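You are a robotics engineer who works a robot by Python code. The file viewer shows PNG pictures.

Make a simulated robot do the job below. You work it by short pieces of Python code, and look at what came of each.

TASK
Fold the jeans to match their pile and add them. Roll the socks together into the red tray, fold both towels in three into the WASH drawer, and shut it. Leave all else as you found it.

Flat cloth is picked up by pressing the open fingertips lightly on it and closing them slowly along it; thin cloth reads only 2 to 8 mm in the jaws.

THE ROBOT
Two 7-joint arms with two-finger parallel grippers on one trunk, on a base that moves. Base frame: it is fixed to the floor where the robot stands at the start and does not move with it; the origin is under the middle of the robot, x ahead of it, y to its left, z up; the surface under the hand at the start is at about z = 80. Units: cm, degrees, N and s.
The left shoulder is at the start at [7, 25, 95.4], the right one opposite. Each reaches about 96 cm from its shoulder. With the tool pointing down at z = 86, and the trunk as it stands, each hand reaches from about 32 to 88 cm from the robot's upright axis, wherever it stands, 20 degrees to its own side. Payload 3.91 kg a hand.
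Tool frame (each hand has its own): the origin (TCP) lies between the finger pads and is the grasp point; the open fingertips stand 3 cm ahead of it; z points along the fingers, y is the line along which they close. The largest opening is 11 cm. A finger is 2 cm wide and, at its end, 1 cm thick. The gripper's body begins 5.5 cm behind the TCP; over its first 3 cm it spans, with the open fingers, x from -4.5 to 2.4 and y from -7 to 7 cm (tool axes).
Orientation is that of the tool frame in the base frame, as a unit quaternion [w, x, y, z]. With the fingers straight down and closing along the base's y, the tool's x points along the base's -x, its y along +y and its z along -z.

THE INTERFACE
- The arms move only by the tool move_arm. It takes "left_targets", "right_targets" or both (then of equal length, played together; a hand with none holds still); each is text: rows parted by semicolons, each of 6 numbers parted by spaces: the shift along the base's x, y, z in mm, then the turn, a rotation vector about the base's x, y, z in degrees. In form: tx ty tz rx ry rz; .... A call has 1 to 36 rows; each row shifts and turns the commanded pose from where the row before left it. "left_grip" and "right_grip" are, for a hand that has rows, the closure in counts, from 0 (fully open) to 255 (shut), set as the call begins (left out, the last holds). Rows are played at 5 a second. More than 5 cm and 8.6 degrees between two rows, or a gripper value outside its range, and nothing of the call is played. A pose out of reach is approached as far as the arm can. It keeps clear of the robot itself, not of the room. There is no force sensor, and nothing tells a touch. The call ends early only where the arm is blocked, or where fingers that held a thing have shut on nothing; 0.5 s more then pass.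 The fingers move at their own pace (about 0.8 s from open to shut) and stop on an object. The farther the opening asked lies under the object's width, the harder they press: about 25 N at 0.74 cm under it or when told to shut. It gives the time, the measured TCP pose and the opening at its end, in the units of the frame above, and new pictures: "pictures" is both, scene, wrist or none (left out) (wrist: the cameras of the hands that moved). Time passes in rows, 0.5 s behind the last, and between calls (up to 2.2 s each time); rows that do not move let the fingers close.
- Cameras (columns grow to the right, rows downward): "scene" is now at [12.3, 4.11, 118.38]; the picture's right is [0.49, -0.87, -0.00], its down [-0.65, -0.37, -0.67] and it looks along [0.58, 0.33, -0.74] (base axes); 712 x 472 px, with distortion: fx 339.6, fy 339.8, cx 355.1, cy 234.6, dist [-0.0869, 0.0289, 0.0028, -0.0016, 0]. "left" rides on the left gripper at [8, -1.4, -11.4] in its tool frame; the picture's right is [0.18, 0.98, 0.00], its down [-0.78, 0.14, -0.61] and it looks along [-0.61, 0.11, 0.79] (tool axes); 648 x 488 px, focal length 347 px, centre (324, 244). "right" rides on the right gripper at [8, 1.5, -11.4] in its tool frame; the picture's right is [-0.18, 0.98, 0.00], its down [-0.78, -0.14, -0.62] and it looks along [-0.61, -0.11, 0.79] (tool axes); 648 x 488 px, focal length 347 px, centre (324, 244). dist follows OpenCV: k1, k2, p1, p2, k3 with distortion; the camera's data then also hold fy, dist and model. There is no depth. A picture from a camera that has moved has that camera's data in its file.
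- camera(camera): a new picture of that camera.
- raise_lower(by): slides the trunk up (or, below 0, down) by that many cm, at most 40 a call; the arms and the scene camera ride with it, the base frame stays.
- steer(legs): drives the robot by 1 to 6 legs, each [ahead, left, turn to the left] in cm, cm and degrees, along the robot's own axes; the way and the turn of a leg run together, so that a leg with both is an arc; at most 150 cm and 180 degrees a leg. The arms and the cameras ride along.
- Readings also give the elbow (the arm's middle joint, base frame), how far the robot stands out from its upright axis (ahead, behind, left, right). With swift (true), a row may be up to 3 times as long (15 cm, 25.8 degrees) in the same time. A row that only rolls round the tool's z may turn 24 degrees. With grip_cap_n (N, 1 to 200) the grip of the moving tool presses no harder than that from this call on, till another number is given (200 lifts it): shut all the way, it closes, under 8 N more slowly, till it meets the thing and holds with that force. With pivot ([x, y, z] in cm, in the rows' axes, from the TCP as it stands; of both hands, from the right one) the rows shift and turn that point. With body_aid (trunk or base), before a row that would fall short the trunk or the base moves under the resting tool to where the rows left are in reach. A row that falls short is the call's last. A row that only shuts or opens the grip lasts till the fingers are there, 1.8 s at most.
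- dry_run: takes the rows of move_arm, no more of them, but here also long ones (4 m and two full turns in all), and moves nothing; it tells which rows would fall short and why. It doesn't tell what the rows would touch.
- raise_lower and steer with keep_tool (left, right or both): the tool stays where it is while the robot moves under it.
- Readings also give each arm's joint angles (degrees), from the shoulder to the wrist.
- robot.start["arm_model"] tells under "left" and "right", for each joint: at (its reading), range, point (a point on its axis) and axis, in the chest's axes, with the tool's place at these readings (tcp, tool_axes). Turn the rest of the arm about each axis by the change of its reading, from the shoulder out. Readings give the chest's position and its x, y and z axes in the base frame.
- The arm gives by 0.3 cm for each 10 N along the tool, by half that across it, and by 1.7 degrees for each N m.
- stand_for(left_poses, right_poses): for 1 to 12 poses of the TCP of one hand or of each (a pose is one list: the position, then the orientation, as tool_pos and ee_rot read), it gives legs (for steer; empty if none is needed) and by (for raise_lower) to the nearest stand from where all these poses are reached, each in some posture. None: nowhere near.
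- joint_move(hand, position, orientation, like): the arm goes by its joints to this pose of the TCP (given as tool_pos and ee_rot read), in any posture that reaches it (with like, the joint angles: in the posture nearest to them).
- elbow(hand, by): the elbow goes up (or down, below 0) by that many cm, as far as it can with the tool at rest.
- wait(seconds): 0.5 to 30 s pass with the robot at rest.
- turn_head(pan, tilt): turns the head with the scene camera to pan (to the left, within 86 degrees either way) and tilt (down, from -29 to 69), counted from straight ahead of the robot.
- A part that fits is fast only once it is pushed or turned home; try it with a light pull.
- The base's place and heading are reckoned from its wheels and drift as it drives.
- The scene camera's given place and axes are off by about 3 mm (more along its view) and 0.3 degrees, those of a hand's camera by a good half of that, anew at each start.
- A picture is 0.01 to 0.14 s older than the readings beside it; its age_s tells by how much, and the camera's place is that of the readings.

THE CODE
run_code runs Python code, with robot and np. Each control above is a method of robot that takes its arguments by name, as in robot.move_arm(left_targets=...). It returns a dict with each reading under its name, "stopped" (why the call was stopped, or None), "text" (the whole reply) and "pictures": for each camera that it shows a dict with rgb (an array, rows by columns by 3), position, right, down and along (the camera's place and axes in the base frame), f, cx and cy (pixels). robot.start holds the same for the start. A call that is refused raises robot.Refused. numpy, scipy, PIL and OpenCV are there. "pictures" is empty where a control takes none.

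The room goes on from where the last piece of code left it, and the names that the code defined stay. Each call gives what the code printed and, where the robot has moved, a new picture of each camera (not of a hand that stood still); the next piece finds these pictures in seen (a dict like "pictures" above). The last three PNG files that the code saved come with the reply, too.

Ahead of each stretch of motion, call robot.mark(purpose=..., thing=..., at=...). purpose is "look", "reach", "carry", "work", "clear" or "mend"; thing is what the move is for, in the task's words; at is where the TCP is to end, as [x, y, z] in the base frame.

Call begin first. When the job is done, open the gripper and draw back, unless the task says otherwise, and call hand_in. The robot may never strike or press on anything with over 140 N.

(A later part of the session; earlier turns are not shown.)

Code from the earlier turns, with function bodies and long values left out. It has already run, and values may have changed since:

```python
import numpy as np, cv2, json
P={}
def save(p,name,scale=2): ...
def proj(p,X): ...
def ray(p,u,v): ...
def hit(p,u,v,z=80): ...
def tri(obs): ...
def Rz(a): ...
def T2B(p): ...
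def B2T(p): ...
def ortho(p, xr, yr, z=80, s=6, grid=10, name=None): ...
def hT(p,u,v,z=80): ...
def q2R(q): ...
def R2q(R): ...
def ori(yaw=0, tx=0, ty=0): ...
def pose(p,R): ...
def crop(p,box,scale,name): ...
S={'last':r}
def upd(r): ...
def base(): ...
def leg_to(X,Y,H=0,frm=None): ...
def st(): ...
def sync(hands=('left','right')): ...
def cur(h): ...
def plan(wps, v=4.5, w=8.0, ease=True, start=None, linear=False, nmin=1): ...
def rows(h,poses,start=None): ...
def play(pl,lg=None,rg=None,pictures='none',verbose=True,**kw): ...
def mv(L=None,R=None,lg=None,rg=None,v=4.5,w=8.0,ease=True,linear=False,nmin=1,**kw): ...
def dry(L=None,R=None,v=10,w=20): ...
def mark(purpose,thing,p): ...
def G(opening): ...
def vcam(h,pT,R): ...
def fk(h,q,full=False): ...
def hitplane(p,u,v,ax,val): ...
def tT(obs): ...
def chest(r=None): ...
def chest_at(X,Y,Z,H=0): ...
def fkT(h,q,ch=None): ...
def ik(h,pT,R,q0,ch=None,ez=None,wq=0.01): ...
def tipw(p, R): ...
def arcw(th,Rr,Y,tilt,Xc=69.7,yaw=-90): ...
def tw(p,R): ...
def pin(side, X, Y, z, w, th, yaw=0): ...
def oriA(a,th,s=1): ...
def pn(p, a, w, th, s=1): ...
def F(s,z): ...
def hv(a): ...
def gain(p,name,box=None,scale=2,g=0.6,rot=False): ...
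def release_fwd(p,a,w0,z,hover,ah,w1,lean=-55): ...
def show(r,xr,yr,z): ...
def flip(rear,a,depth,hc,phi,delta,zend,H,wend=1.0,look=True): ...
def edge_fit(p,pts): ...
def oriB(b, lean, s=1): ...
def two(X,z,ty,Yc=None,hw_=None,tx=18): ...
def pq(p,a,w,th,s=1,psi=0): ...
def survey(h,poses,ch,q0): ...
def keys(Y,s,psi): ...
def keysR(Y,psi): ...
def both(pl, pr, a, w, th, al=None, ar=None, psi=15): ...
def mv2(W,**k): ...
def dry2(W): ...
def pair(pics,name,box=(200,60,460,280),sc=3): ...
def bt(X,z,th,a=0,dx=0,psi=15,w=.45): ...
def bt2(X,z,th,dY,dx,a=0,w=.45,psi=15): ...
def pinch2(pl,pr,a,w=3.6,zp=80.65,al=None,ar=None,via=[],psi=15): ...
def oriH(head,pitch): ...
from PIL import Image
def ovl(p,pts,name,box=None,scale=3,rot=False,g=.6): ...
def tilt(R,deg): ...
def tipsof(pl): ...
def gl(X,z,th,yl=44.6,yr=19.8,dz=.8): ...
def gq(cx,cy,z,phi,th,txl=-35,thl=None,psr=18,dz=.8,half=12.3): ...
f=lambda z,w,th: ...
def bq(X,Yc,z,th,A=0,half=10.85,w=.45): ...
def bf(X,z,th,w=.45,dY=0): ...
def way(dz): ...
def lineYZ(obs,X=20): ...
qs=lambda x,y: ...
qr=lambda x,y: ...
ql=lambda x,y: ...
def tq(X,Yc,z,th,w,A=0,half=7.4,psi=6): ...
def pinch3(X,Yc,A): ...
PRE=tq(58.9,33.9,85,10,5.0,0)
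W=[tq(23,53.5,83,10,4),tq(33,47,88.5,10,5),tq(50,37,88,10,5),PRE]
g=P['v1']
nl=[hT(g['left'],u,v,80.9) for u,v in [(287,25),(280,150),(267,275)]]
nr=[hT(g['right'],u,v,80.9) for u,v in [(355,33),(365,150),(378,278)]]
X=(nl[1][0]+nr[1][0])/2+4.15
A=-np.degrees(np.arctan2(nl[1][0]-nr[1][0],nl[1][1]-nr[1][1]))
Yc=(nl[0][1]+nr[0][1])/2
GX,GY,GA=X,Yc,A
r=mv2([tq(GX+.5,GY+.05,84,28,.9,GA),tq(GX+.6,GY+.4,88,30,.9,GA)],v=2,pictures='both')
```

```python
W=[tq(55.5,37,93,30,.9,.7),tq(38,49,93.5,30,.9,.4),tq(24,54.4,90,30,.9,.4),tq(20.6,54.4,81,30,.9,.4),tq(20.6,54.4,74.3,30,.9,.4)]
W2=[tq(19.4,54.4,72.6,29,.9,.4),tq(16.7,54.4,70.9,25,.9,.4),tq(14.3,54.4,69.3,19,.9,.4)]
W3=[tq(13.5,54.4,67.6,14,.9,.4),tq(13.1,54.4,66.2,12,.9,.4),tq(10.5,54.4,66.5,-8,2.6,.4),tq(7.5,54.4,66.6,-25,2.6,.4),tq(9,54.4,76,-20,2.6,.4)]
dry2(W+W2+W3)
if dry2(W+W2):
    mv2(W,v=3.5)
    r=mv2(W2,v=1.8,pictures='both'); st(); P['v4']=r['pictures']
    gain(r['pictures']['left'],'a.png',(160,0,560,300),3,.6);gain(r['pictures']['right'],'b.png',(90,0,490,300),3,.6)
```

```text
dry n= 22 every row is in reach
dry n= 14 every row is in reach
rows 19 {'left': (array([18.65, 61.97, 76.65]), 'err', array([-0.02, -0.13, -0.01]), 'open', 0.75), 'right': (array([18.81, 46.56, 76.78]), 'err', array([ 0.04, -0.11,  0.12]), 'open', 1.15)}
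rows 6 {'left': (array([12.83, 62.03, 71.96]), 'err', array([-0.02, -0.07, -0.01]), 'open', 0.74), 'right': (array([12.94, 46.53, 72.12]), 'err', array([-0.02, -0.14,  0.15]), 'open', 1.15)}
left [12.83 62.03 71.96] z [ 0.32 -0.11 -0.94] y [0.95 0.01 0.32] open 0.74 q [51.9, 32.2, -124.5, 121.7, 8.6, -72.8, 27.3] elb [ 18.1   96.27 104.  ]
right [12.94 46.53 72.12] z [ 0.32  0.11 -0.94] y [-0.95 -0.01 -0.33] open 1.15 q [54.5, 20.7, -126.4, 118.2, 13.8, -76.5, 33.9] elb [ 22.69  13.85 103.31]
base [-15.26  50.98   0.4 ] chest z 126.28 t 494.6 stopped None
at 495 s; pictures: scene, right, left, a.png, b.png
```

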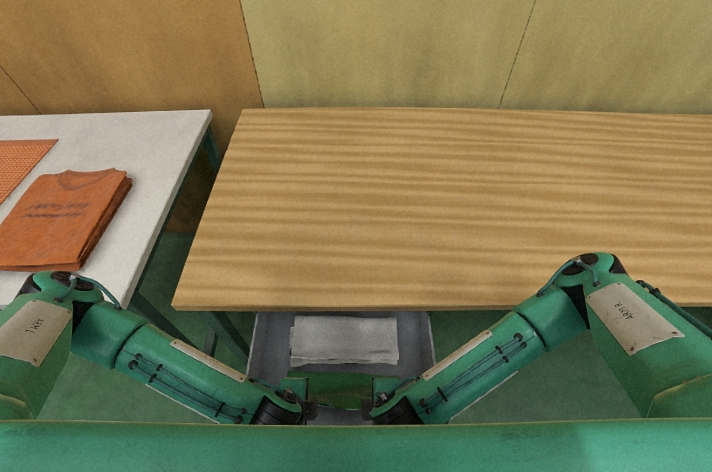

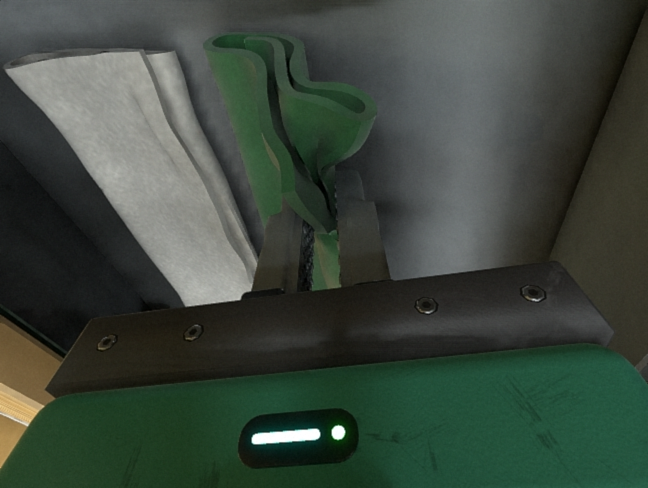

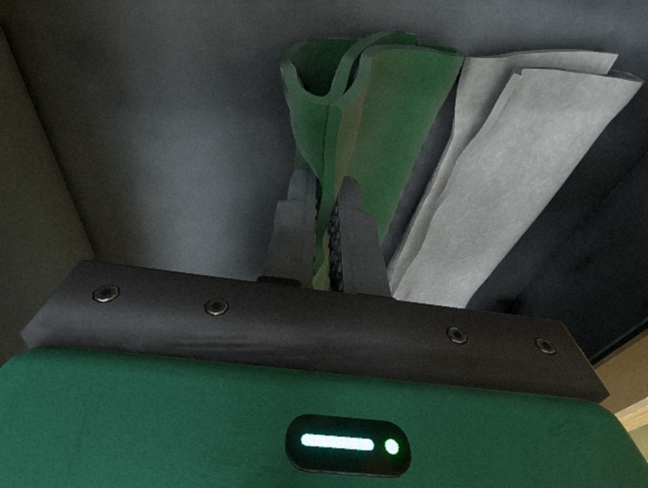

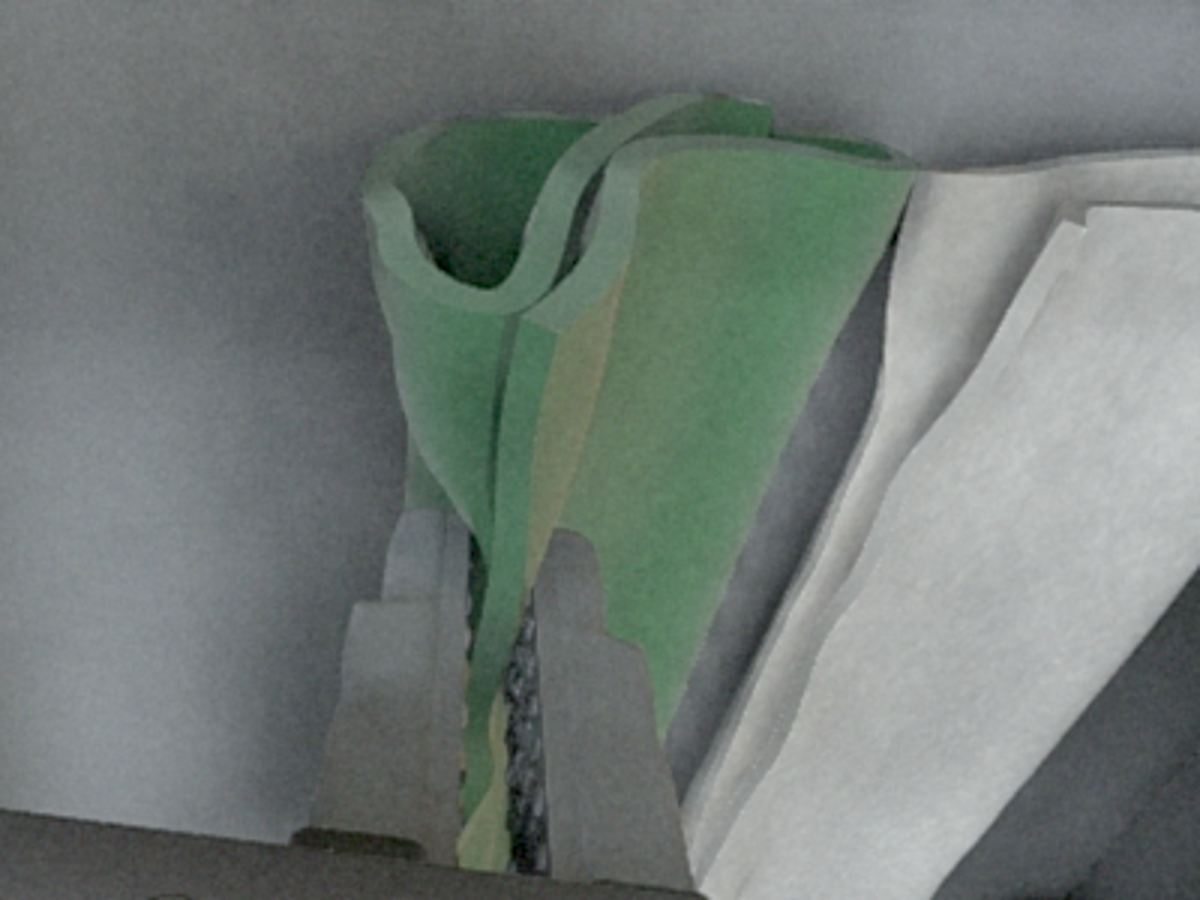

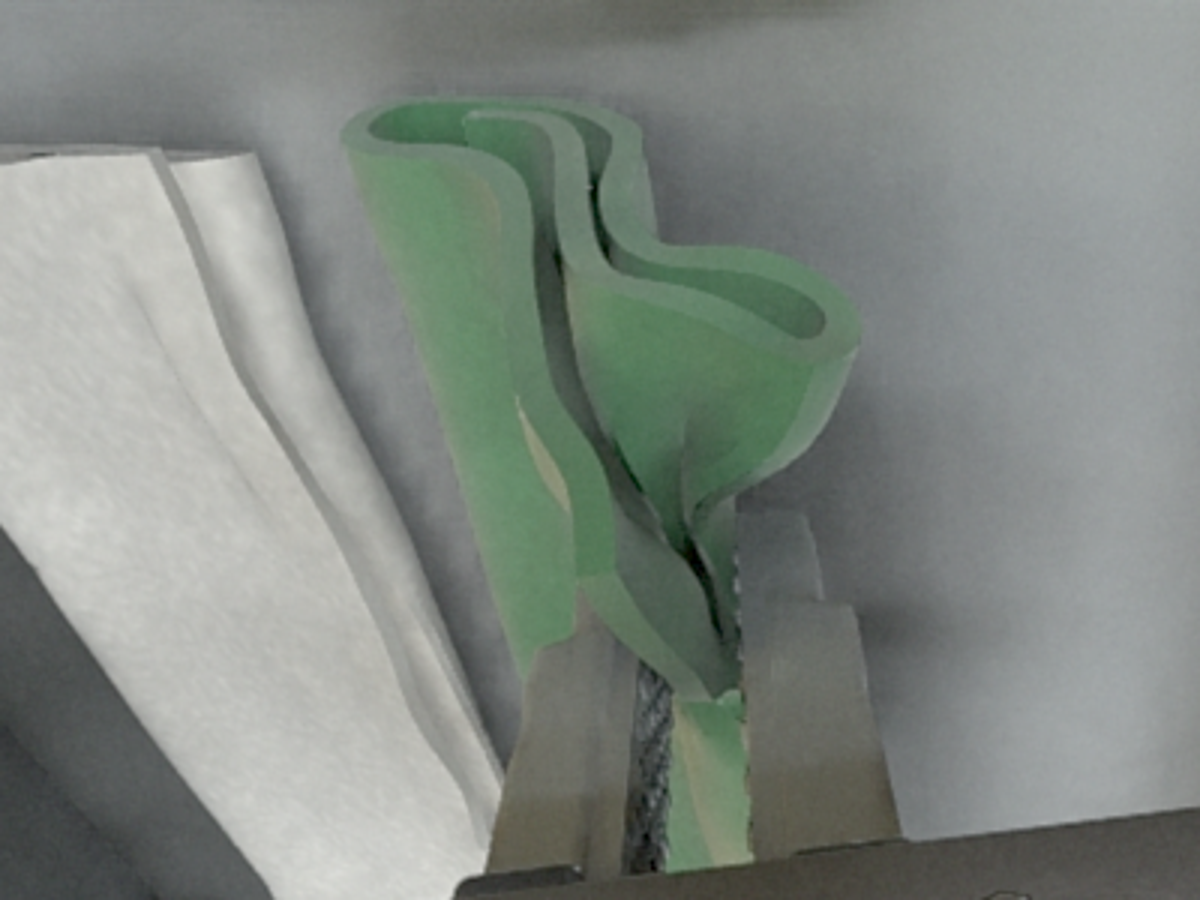

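```python
g=P['v4']; print(hT(g['left'],464,56,65.2),hT(g['right'],204,45,65.2))
W3=[tq(13.0,54.4,67.7,14,.9,.4),tq(12.6,54.4,66.2,11,.9,.4)]
W4=[tq(12.6,54.4,66.2,4,2.6,.4)]
W5=[tq(10.2,54.4,66.4,-12,2.6,.4),tq(7.3,54.4,66.5,-26,2.6,.4)]
if dry2(W3+W4+W5):
    mv2(W3,v=1.3)
    mark('clear','green towel',W5[-1][0][0])
    r=mv2(W4,lg=G(2.6),rg=G(2.6),nmin=3,ease=False,pictures='wrist'); P['v5']=r['pictures']
    r=mv2(W5,v=1.8,pictures='both'); st(); P['v6']=r['pictures']
    gain(r['pictures']['left'],'a.png',(230,0,648,300),3,.6);gain(r['pictures']['right'],'b.png',(0,0,420,300),3,.6)
```

```text
[21.77 67.09 65.2 ] [20.66 41.3  65.2 ]
dry n= 6 every row is in reach
rows 4 {'left': (array([11.56, 61.99, 69.08]), 'err', array([ 0.02, -0.11,  0.04]), 'open', 0.74), 'right': (array([11.66, 46.55, 69.11]), 'err', array([ 0.02, -0.13,  0.07]), 'open', 1.14)}
rows 3 {'left': (array([11.07, 62.04, 69.  ]), 'err', array([ 0.03, -0.06, -0.09]), 'open', 2.54), 'right': (array([11.15, 46.6 , 69.22]), 'err', array([-0.  , -0.07,  0.13]), 'open', 2.54)}
rows 5 {'left': (array([ 7.39, 62.06, 69.66]), 'err', array([ 0.  , -0.06, -0.09]), 'open', 2.54), 'right': (array([ 7.57, 46.56, 69.82]), 'err', array([ 0.08, -0.13,  0.07]), 'open', 2.54)}
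left [ 7.39 62.06 69.66] z [-0.44 -0.11 -0.89] y [ 0.9   0.   -0.44] open 2.54 q [58.9, 29.3, -125.3, 109.7, 70.7, -50.8, -2.9] elb [ 21.46  94.6  106.89]
right [ 7.57 46.56 69.82] z [-0.43  0.11 -0.89] y [-0.9  -0.    0.44] open 2.54 q [58.4, 21.1, -123.9, 106.5, 71.8, -51.3, 3.1] elb [ 24.19  13.64 105.52]
base [-15.26  50.98   0.4 ] chest z 126.29 t 499.3 stopped None
at 499 s; pictures: scene, right, left, a.png, b.png
```

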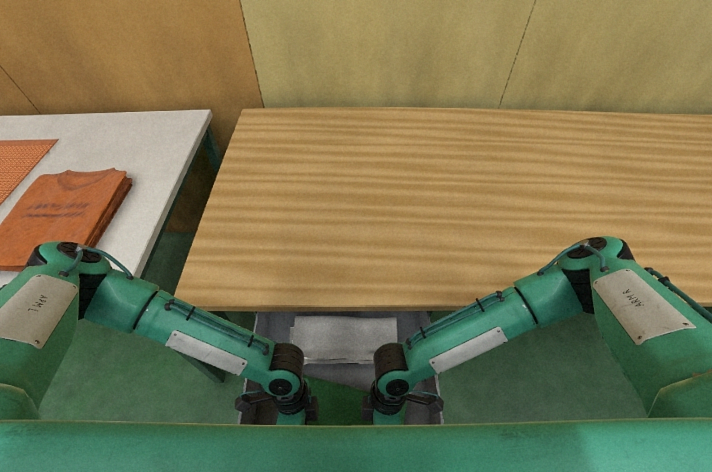

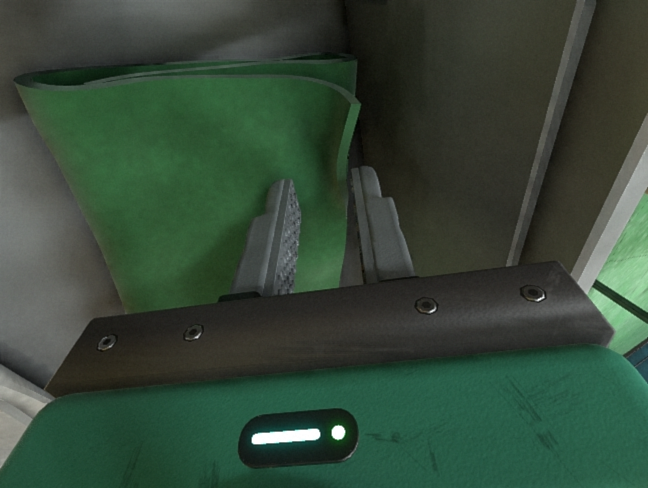

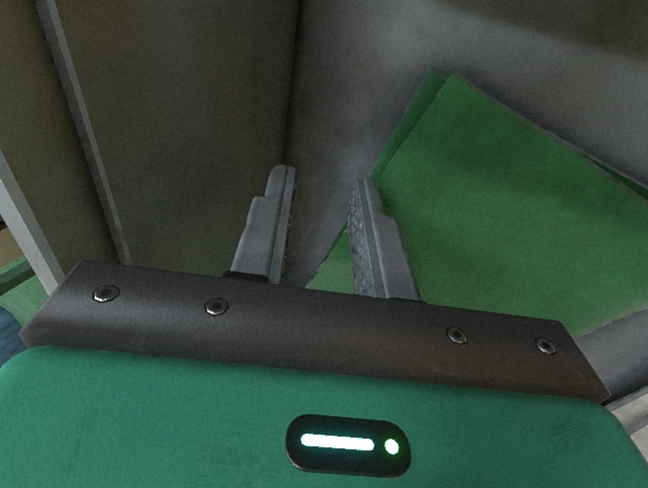

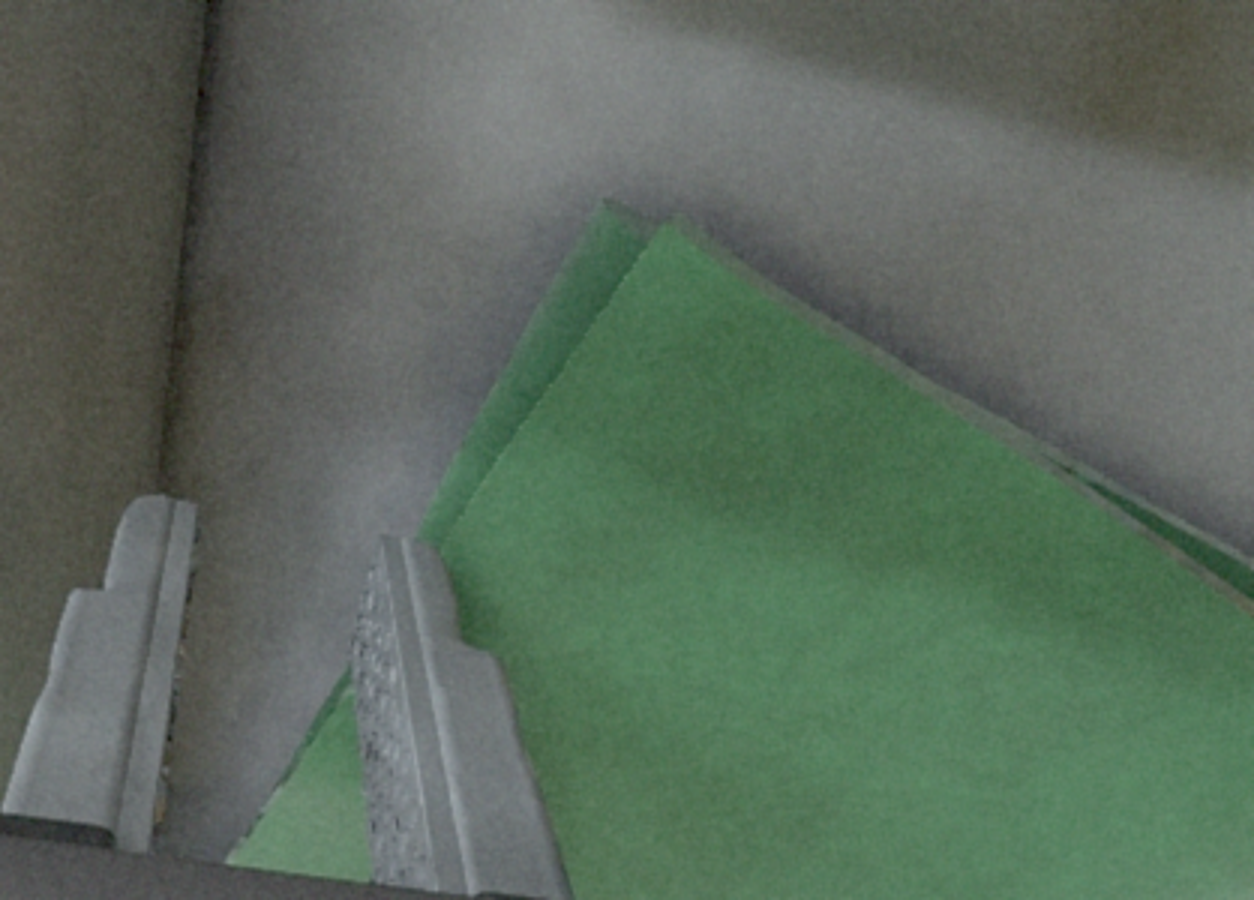

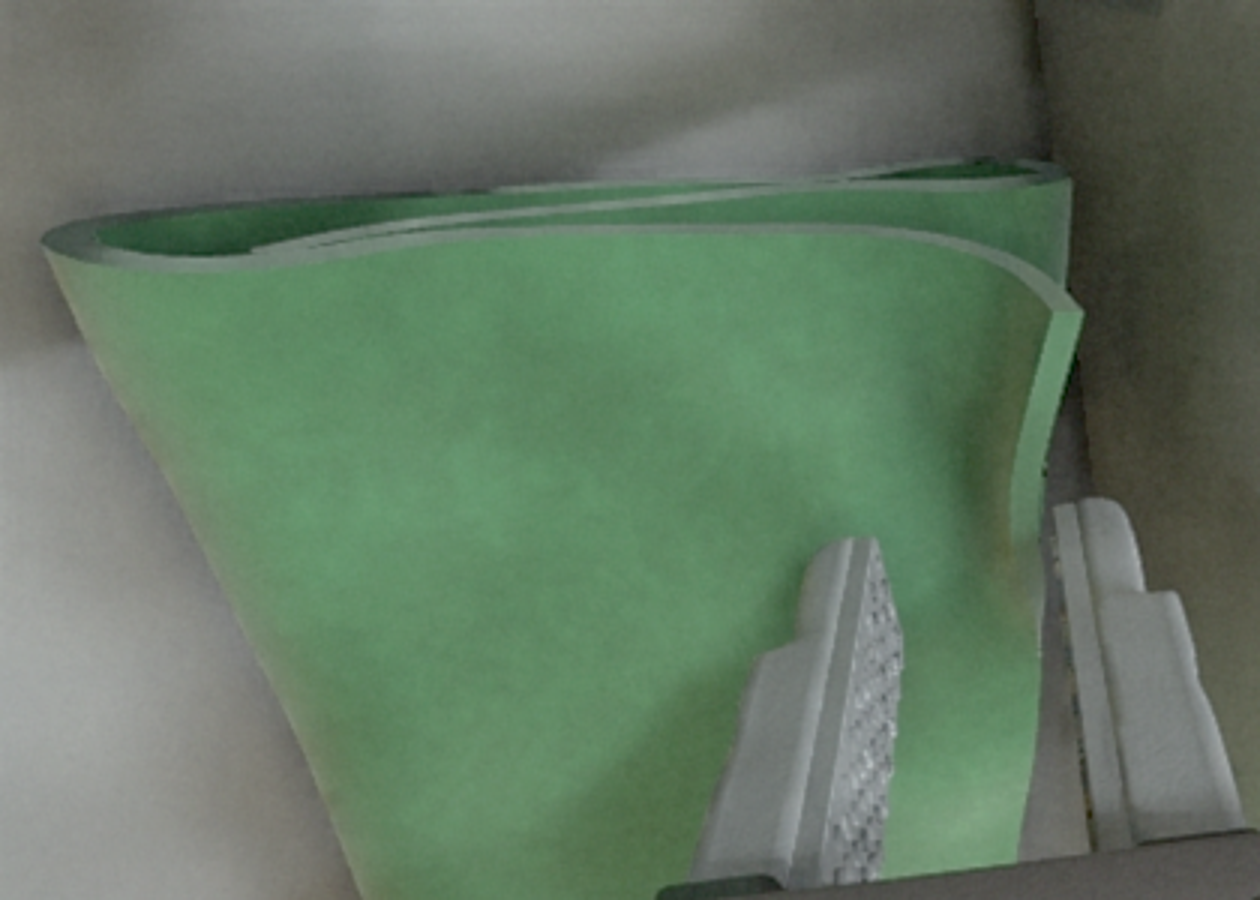

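```python
W=[tq(7.8,54.4,69,-25,2.6,.4),tq(9.5,54.4,80,-12,2.6,.4,half=9)]
if dry2(W):
    r=mv2(W,v=3,pictures='both'); st(); P['v7']=r['pictures']
    a=ortho(r['pictures']['left'],(-2,42),(30,78),65.3,14,5); b=ortho(r['pictures']['right'],(-2,42),(30,78),65.3,14,5)
    Image.fromarray((255*(np.hstack([a,b])/255.)**.6).astype(np.uint8)).save('a.png')
```

```text
dry n= 3 every row is in reach
rows 6 {'left': (array([ 8.84, 63.69, 83.14]), 'err', array([ 0.05, -0.02, -0.05]), 'open', 2.54), 'right': (array([ 8.93, 44.98, 83.25]), 'err', array([ 0.02, -0.1 ,  0.06]), 'open', 2.54)}
left [ 8.84 63.69 83.14] z [-0.21 -0.1  -0.97] y [ 0.98  0.01 -0.21] open 2.54 q [70.7, 36.8, -123.0, 134.1, 56.3, -63.3, 15.7] elb [ 22.24  99.03 114.29]
right [ 8.93 44.98 83.25] z [-0.21  0.1  -0.97] y [-0.98 -0.    0.21] open 2.54 q [70.5, 25.9, -120.9, 130.5, 58.7, -63.8, 23.3] elb [ 26.76  10.61 113.  ]
base [-15.26  50.98   0.4 ] chest z 126.2 t 501.6 stopped None
at 502 s; pictures: scene, right, left, a.png
```

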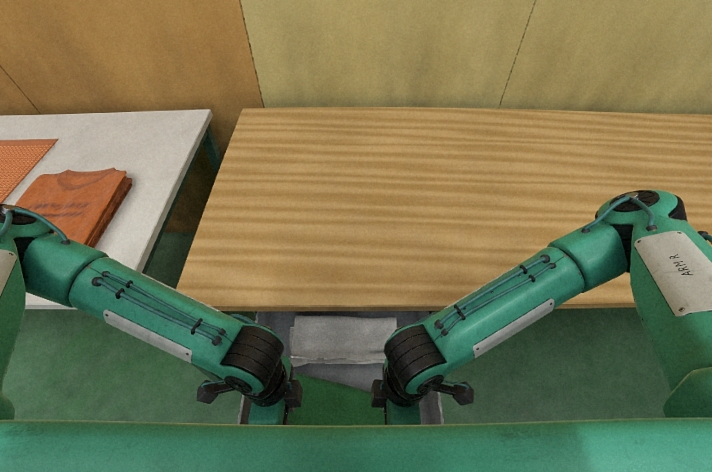

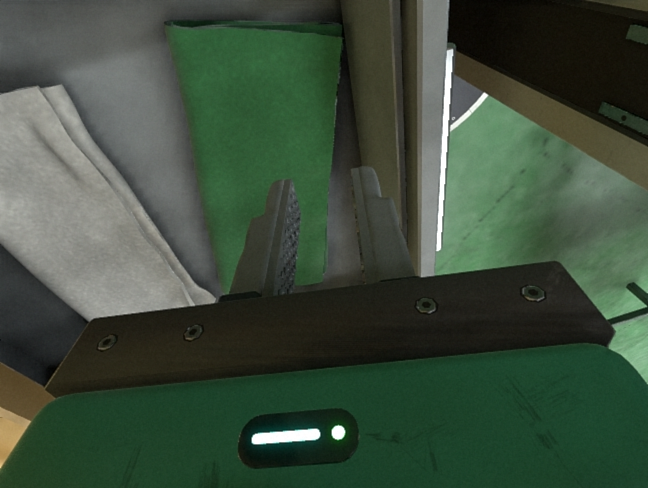

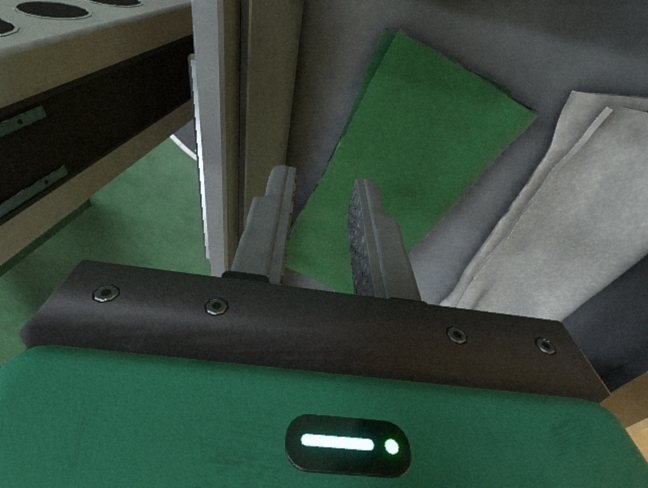

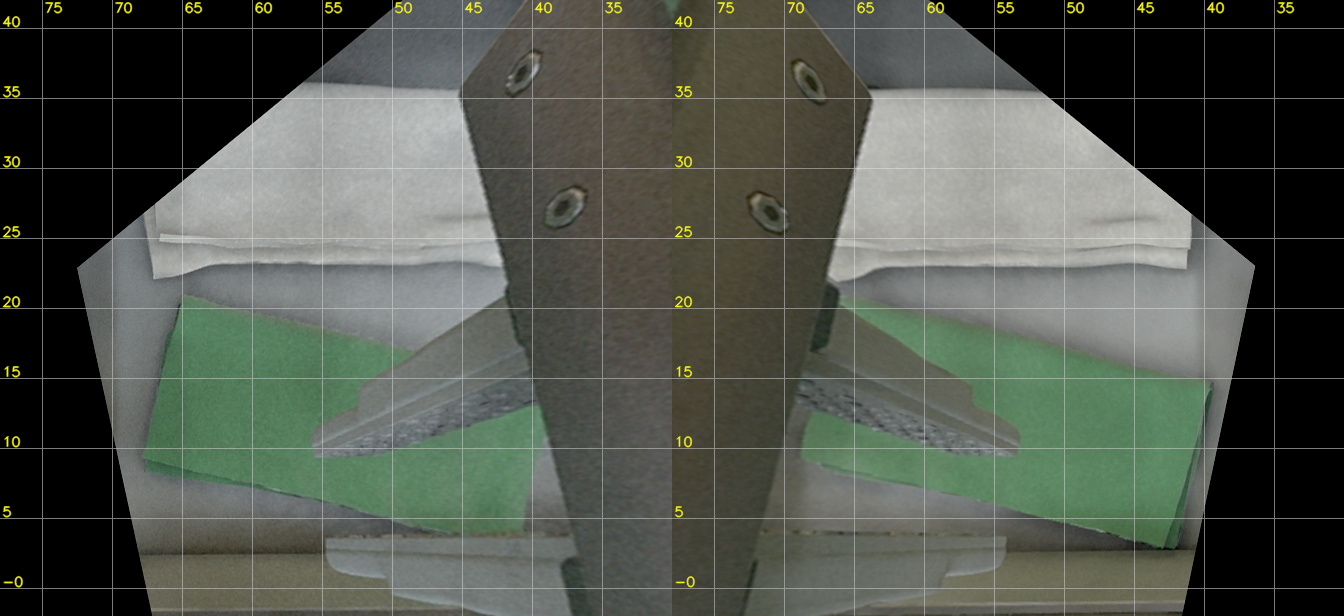

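```python
def push(Xf,l,z=73.2,Y=52): return tw([Xf-1.0*np.cos(np.radians(l)),Y,z],ori(90,5,-l))
WR=[tw([2,49,79.3],ori(90,6,6)),tw([-1.8,51.5,78],ori(90,5,0)),push(-1.2,4)]
WL=[tw([12,68,86],ori(-90,-8,6)),tw([16,73,90],ori(-90,-10,0)),tw([19,76,92],ori(-90,-12,-5))]
PU=[push(0.5,6),push(10,22),push(20,38),push(29,44),push(32.5,44)]
pl=plan({'left':WL,'right':WR},3,8); d=robot.dry_run(left_targets=rows('left',pl['left']),right_targets=rows('right',pl['right'])); print(d['text'])
d2=dry(R=WR+PU,v=2.2,w=8)
if 'every row' in d['text'] and 'every row' in d2['text']:
    mark('reach','WASH drawer',WR[-1][0])
    r=mv(L=WL,R=WR,rg=255,v=3,pictures='both'); st(); P['e0']=r['pictures']
```

```text
every row is in reach
dry n= 23 every row is in reach
rows 9 {'left': (array([18.75, 76.55, 94.93]), 'err', array([ 0.01, -0.07,  0.01]), 'open', 2.54), 'right': (array([-2.43, 51.62, 76.18]), 'err', array([-0.03, -0.12, -0.  ]), 'open', 0.0)}
left [18.75 76.55 94.93] z [ 0.09 -0.21 -0.97] y [1.   0.01 0.09] open 2.54 q [92.7, 70.9, -122.4, 142.8, 63.6, -58.9, -13.9] elb [  5.92 113.49 126.  ]
right [-2.43 51.62 76.18] z [ 0.07  0.09 -0.99] y [-1.    0.   -0.07] open 0.0 q [51.5, 4.5, -130.8, 124.6, 27.6, -84.2, 49.4] elb [ 22.75  24.82 100.4 ]
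base [-15.26  50.98   0.4 ] chest z 126.32 t 504.7 stopped None
at 505 s; pictures: scene, right, left
```

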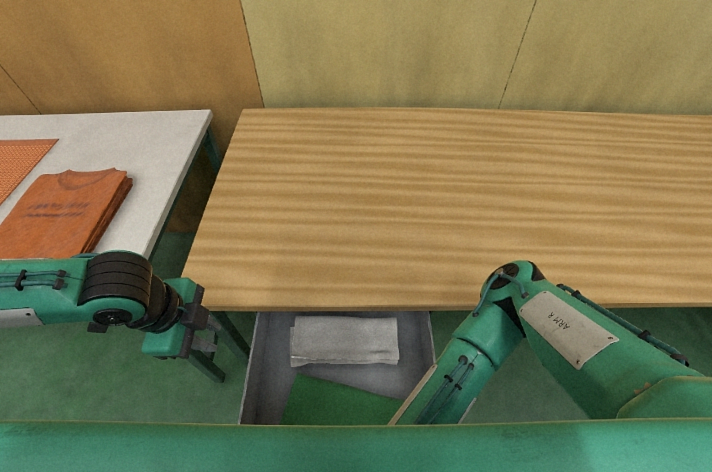

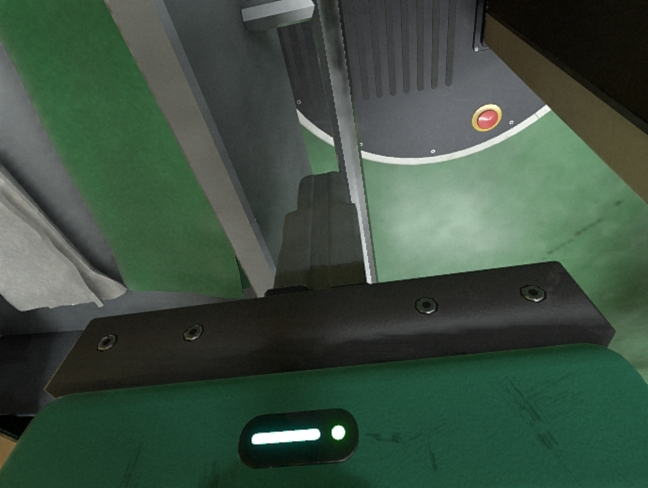

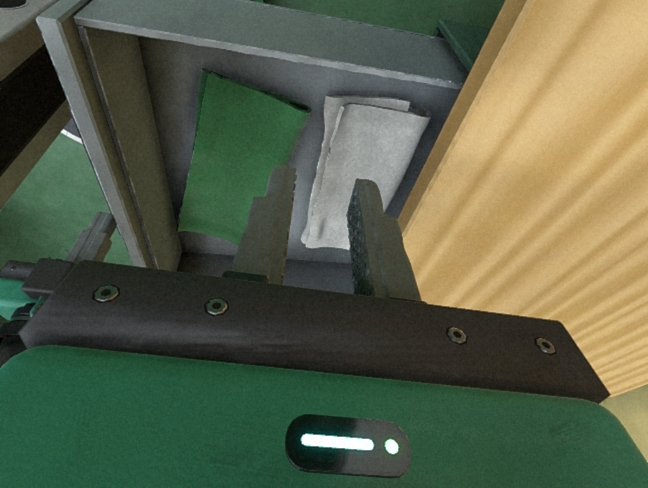

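```python
PU=[push(0.8,6),push(10,22),push(20,38),push(30,44)]
mark('work','WASH drawer',push(31.6,44)[0])
r=mv(R=PU,v=2.0,pictures='both'); st(); P['e1']=r['pictures']; P['e1']['left']=robot.camera(camera='left')['pictures']['left']
```

```text
rows 16 {'right': (array([26.52, 51.98, 75.06]), 'err', array([-0.68,  0.21, -0.29]), 'open', 0.0)}
left [18.69 76.59 94.9 ] z [ 0.09 -0.21 -0.97] y [1.   0.01 0.09] open 2.54 q [94.2, 70.6, -124.1, 142.9, 63.6, -58.5, -13.5] elb [  6.13 113.46 126.32]
right [26.52 51.98 75.06] z [ 0.67  0.09 -0.74] y [-0.74  0.03 -0.67] open 0.0 q [62.9, 10.9, -127.7, 107.1, 6.5, -82.2, 39.5] elb [ 27.02  20.49 107.09]
base [-15.26  50.98   0.4 ] chest z 126.24 t 508.4 stopped None
at 508 s; pictures: scene, right
```

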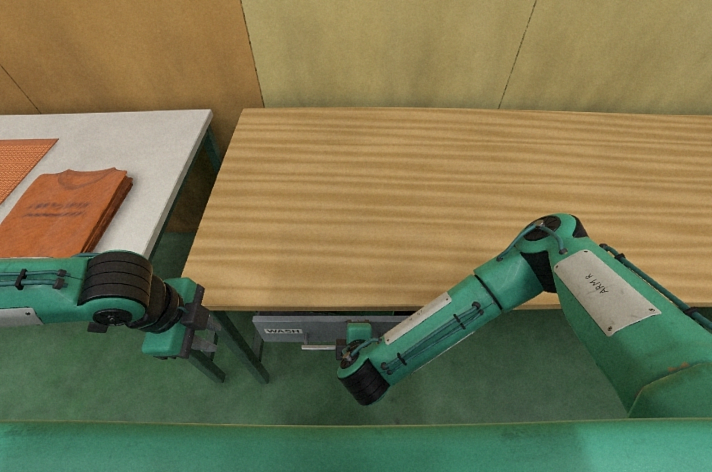

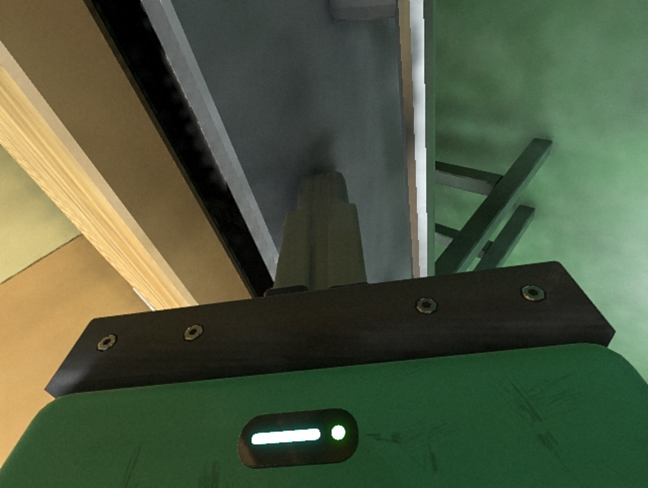

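```python
gain(P['d1']['right'],'a.png',(0,0,330,320),3,.5); gain(P['e1']['right'],'b.png',(0,0,330,320),3,.5)
def edgeX(p,pts,z): return np.round([hT(p,u,v,z)[:2] for u,v in pts],2).tolist()
print('shut: table top',edgeX(P['d1']['right'],[(20,117),(150,302)],80),'panel',edgeX(P['d1']['right'],[(88,0),(205,245)],76.3))
print('now : table top',edgeX(P['e1']['right'],[(20,68),(195,298)],80),'panel',edgeX(P['e1']['right'],[(160,0),(272,262)],76.3))
print('bar scene shut',hT(P['d0']['scene'],315,295.7,69.7),hT(P['d0']['scene'],315,261,80),' now',hT(P['e1']['scene'],315,347.5,69.7),hT(P['e1']['scene'],315,304.7,80))
```

```text
shut: table top [[30.46, 48.39], [30.74, 57.29]] panel [[30.53, 45.85], [30.88, 56.51]]
now : table top [[30.52, 44.21], [30.37, 53.75]] panel [[29.2, 43.76], [29.62, 54.51]]
bar scene shut [27.8  61.04 69.7 ] [31.05 60.33 80.  ]  now [25.5  61.04 69.7 ] [31.51 60.56 80.  ]
at 508 s; pictures: a.png, b.png
```

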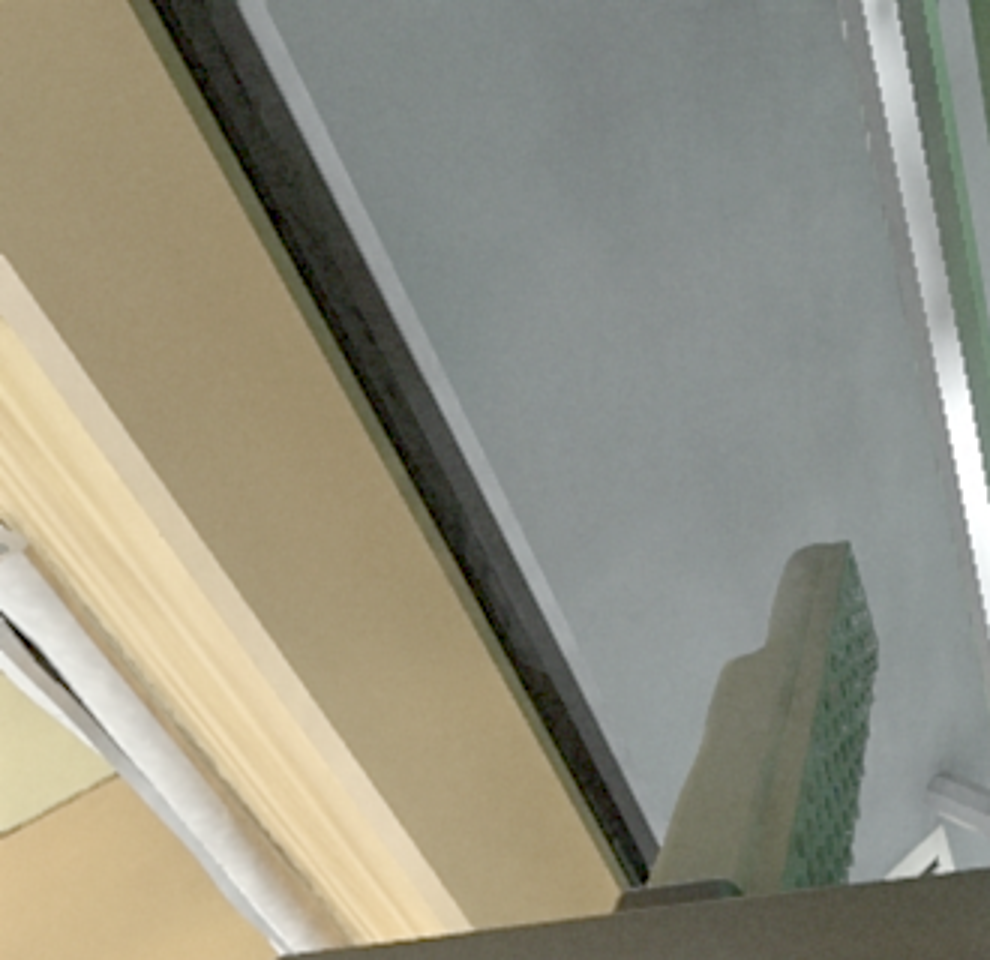

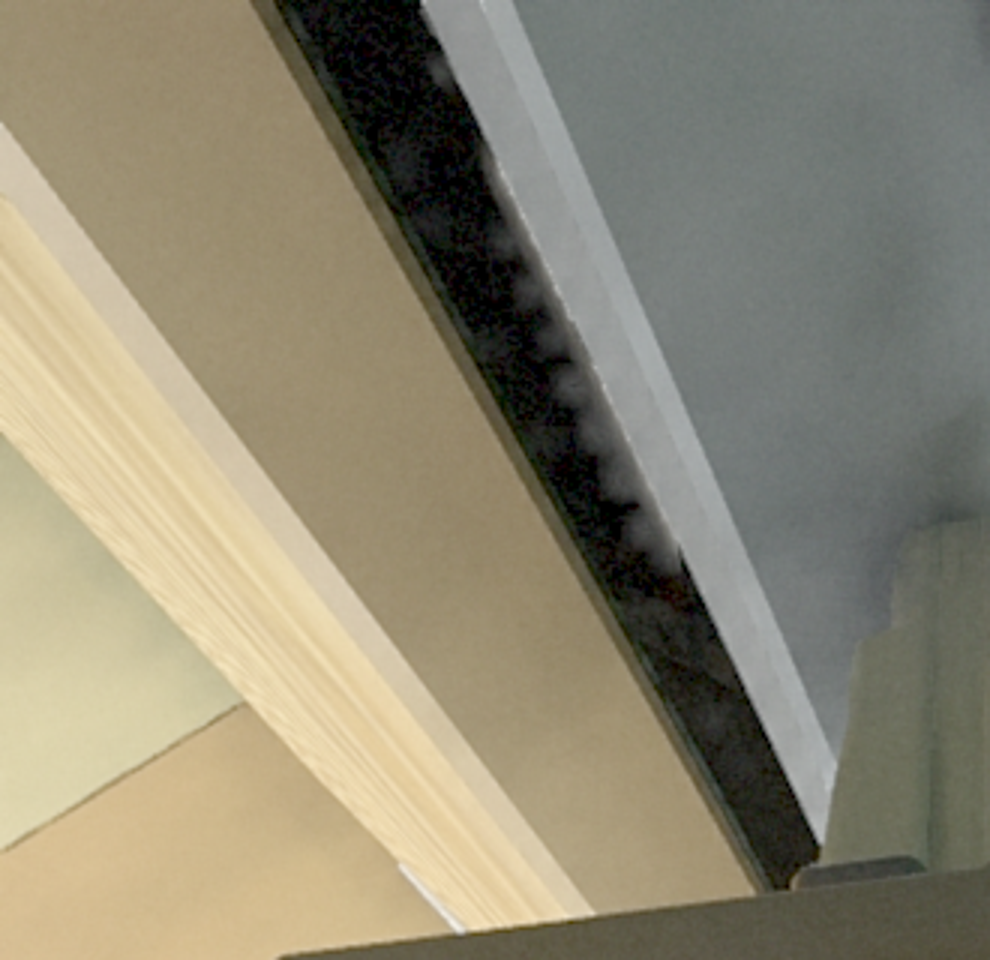

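```python
prev=None
for Xf in (32.4,33.0,33.6):
    try: r=mv(R=[push(Xf,44)],v=0.8,ease=False,pictures='both')
    except RuntimeError: r=S['last']; break
    x=B2T(np.array(r['right_tool_pos']))[0]; e=x-push(Xf,44)[0][0]; print(Xf,round(x,2),round(e,2))
    if e<-1.0: break
st(); P['e2']=r['pictures']
gain(r['pictures']['right'],'b.png',(0,0,330,320),3,.5)
```

```text
rows 4 {'right': (array([28.87, 52.03, 75.04]), 'err', array([-0.73,  0.27, -0.31]), 'open', 0.0)}
32.4 28.87 -0.73
rows 1 {'right': (array([28.96, 52.05, 75.06]), 'err', array([-1.24,  0.28, -0.29]), 'open', 0.0)}
33.0 28.96 -1.24
left [18.57 76.59 94.95] z [ 0.09 -0.21 -0.97] y [1.   0.01 0.09] open 2.54 q [94.2, 70.5, -124.1, 142.9, 63.7, -58.5, -13.6] elb [  6.13 113.46 126.32]
right [28.96 52.05 75.06] z [ 0.67  0.09 -0.74] y [-0.74  0.03 -0.67] open 0.0 q [64.5, 11.1, -127.2, 104.7, 8.2, -78.6, 38.5] elb [ 27.59  20.32 108.18]
base [-15.27  50.97   0.4 ] chest z 126.24 t 509.9 stopped None
at 510 s; pictures: scene, right, b.png
```

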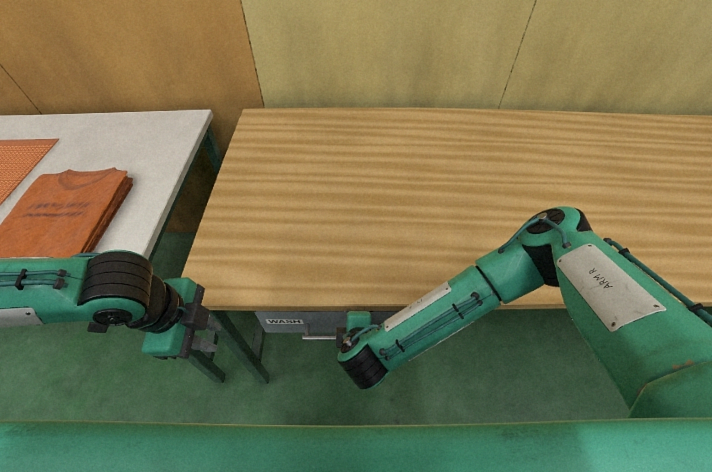

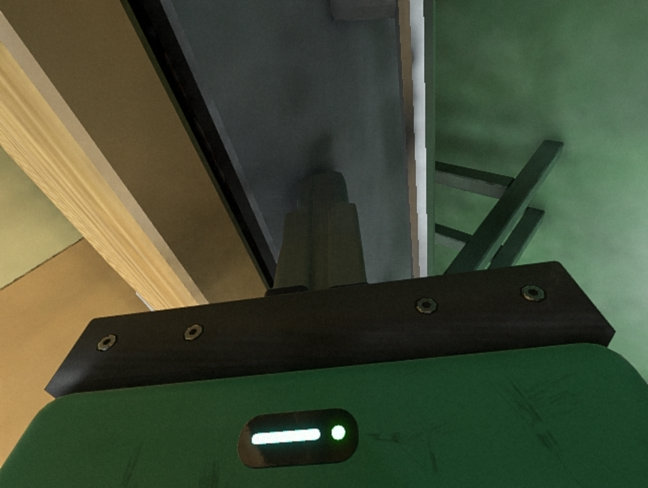

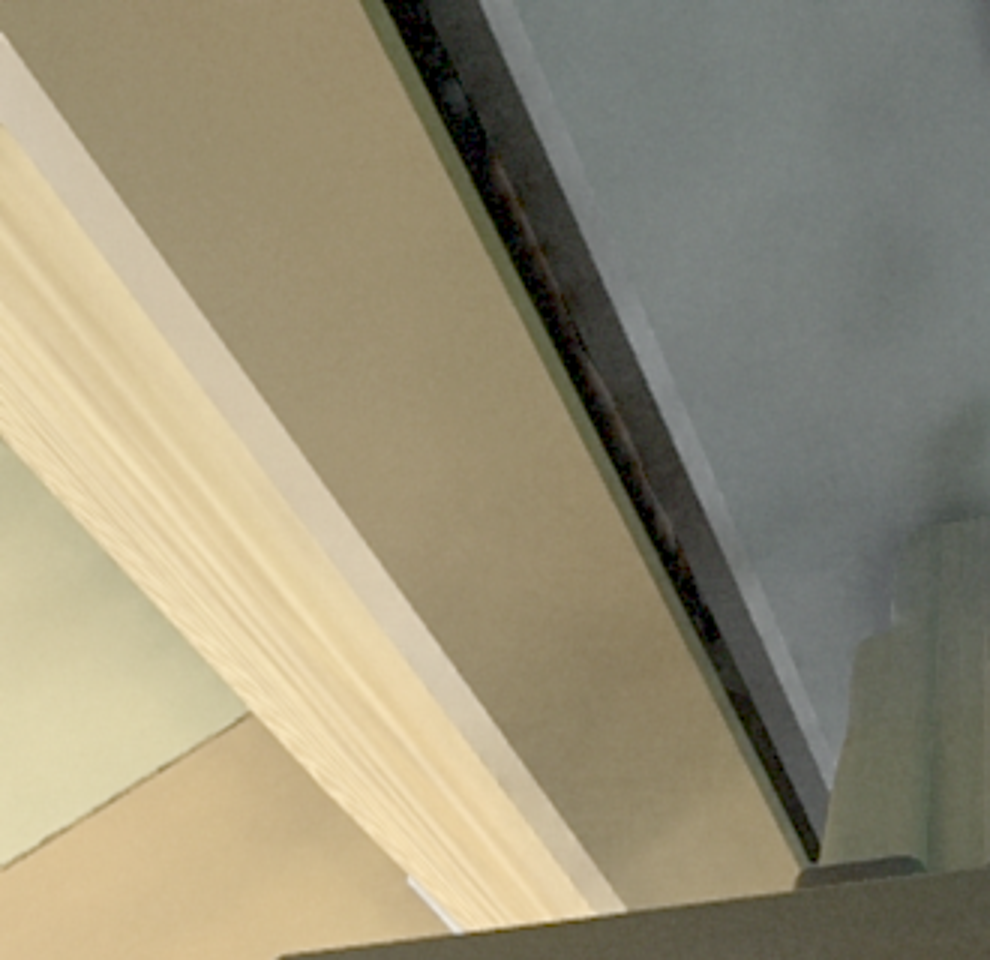

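```python
pl_,Rl=cur('left')
WR=[push(27,44,73.8),tw([16,49,79],ori(90,8,-28))]
mark('clear','WASH drawer',WR[-1][0])
mv(R=WR[:1],v=3,ease=False)
r=mv(L=[(pl_,Rl)],R=WR[1:],lg=0,rg=0,v=3.5,pictures='both'); st(); P['e3']=r['pictures']
s=r['pictures']['scene']; gain(s,'a.png',(230,280,470,380),5,.6)
```

```text
rows 3 {'right': (array([24.19, 51.67, 75.94]), 'err', array([-0.01, -0.09, -0.01]), 'open', 0.0)}
rows 5 {'left': (array([18.73, 76.53, 94.87]), 'err', array([-0.01, -0.1 , -0.05]), 'open', 11.0), 'right': (array([14.63, 48.49, 81.7 ]), 'err', array([ 0.03, -0.11,  0.08]), 'open', 10.96)}
left [18.73 76.53 94.87] z [ 0.08 -0.21 -0.97] y [1.   0.01 0.08] open 11.0 q [94.3, 70.8, -124.1, 142.8, 64.1, -58.3, -14.0] elb [  6.03 113.55 126.21]
right [14.63 48.49 81.7 ] z [ 0.47  0.13 -0.87] y [-0.88  0.03 -0.47] open 10.96 q [63.1, 16.4, -126.1, 129.5, 14.3, -89.8, 41.0] elb [ 26.48  16.72 107.61]
base [-15.26  50.98   0.4 ] chest z 126.15 t 512.3 stopped None
at 512 s; pictures: scene, right, left, a.png
```

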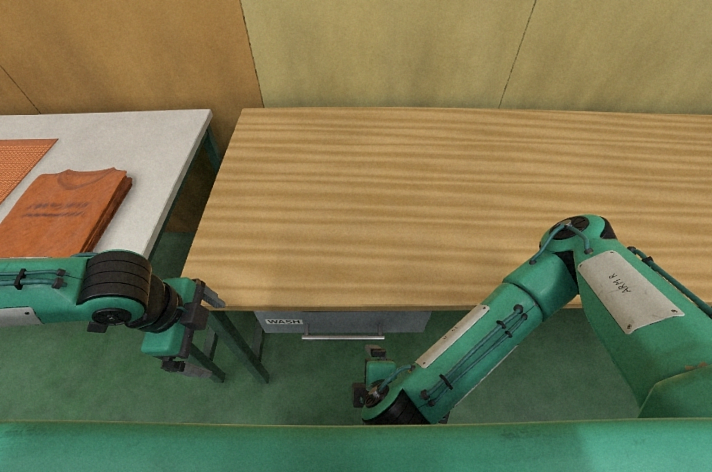

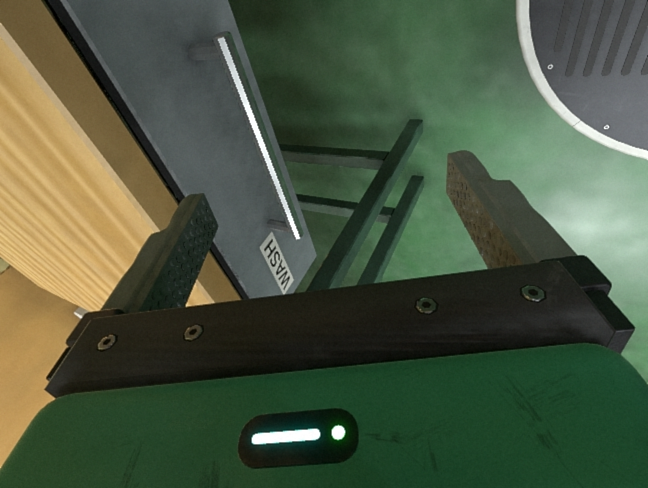

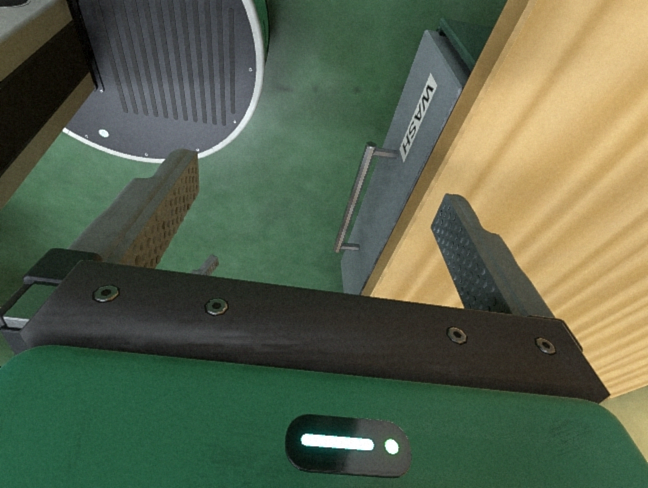

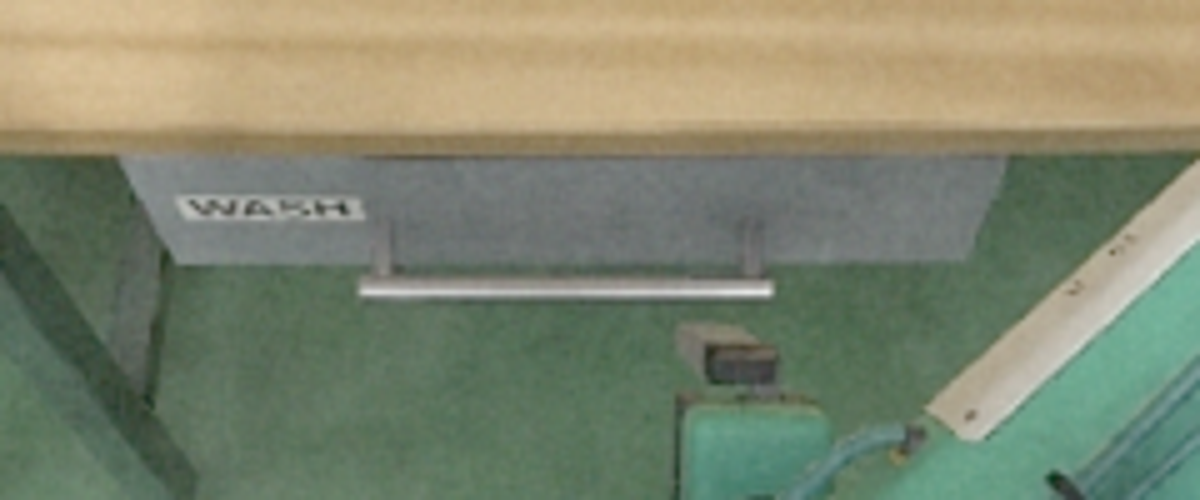

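```python
g=P['e3']; s=g['scene']
print('bar R',tT([(s,384.3,336.8),(g['right'],223,35),(g['left'],337.5,251)])[0],'bar L',tT([(s,301.7,336.9),(g['right'],299,238),(g['left'],372,145)])[0])
robot.mark(purpose='look',thing='jeans pile and red tray',at=[round(float(a),1) for a in S['last']['right_tool_pos']])
r=upd(robot.turn_head(pan=-55,tilt=28)); P['fin']=r['pictures']['scene']
gain(P['fin'],'a.png',(180,120,540,340),4,.7)
```

```text
bar R [28.08 44.5  69.81] bar L [27.85 64.38 69.81]
at 514 s; pictures: scene, a.png
```

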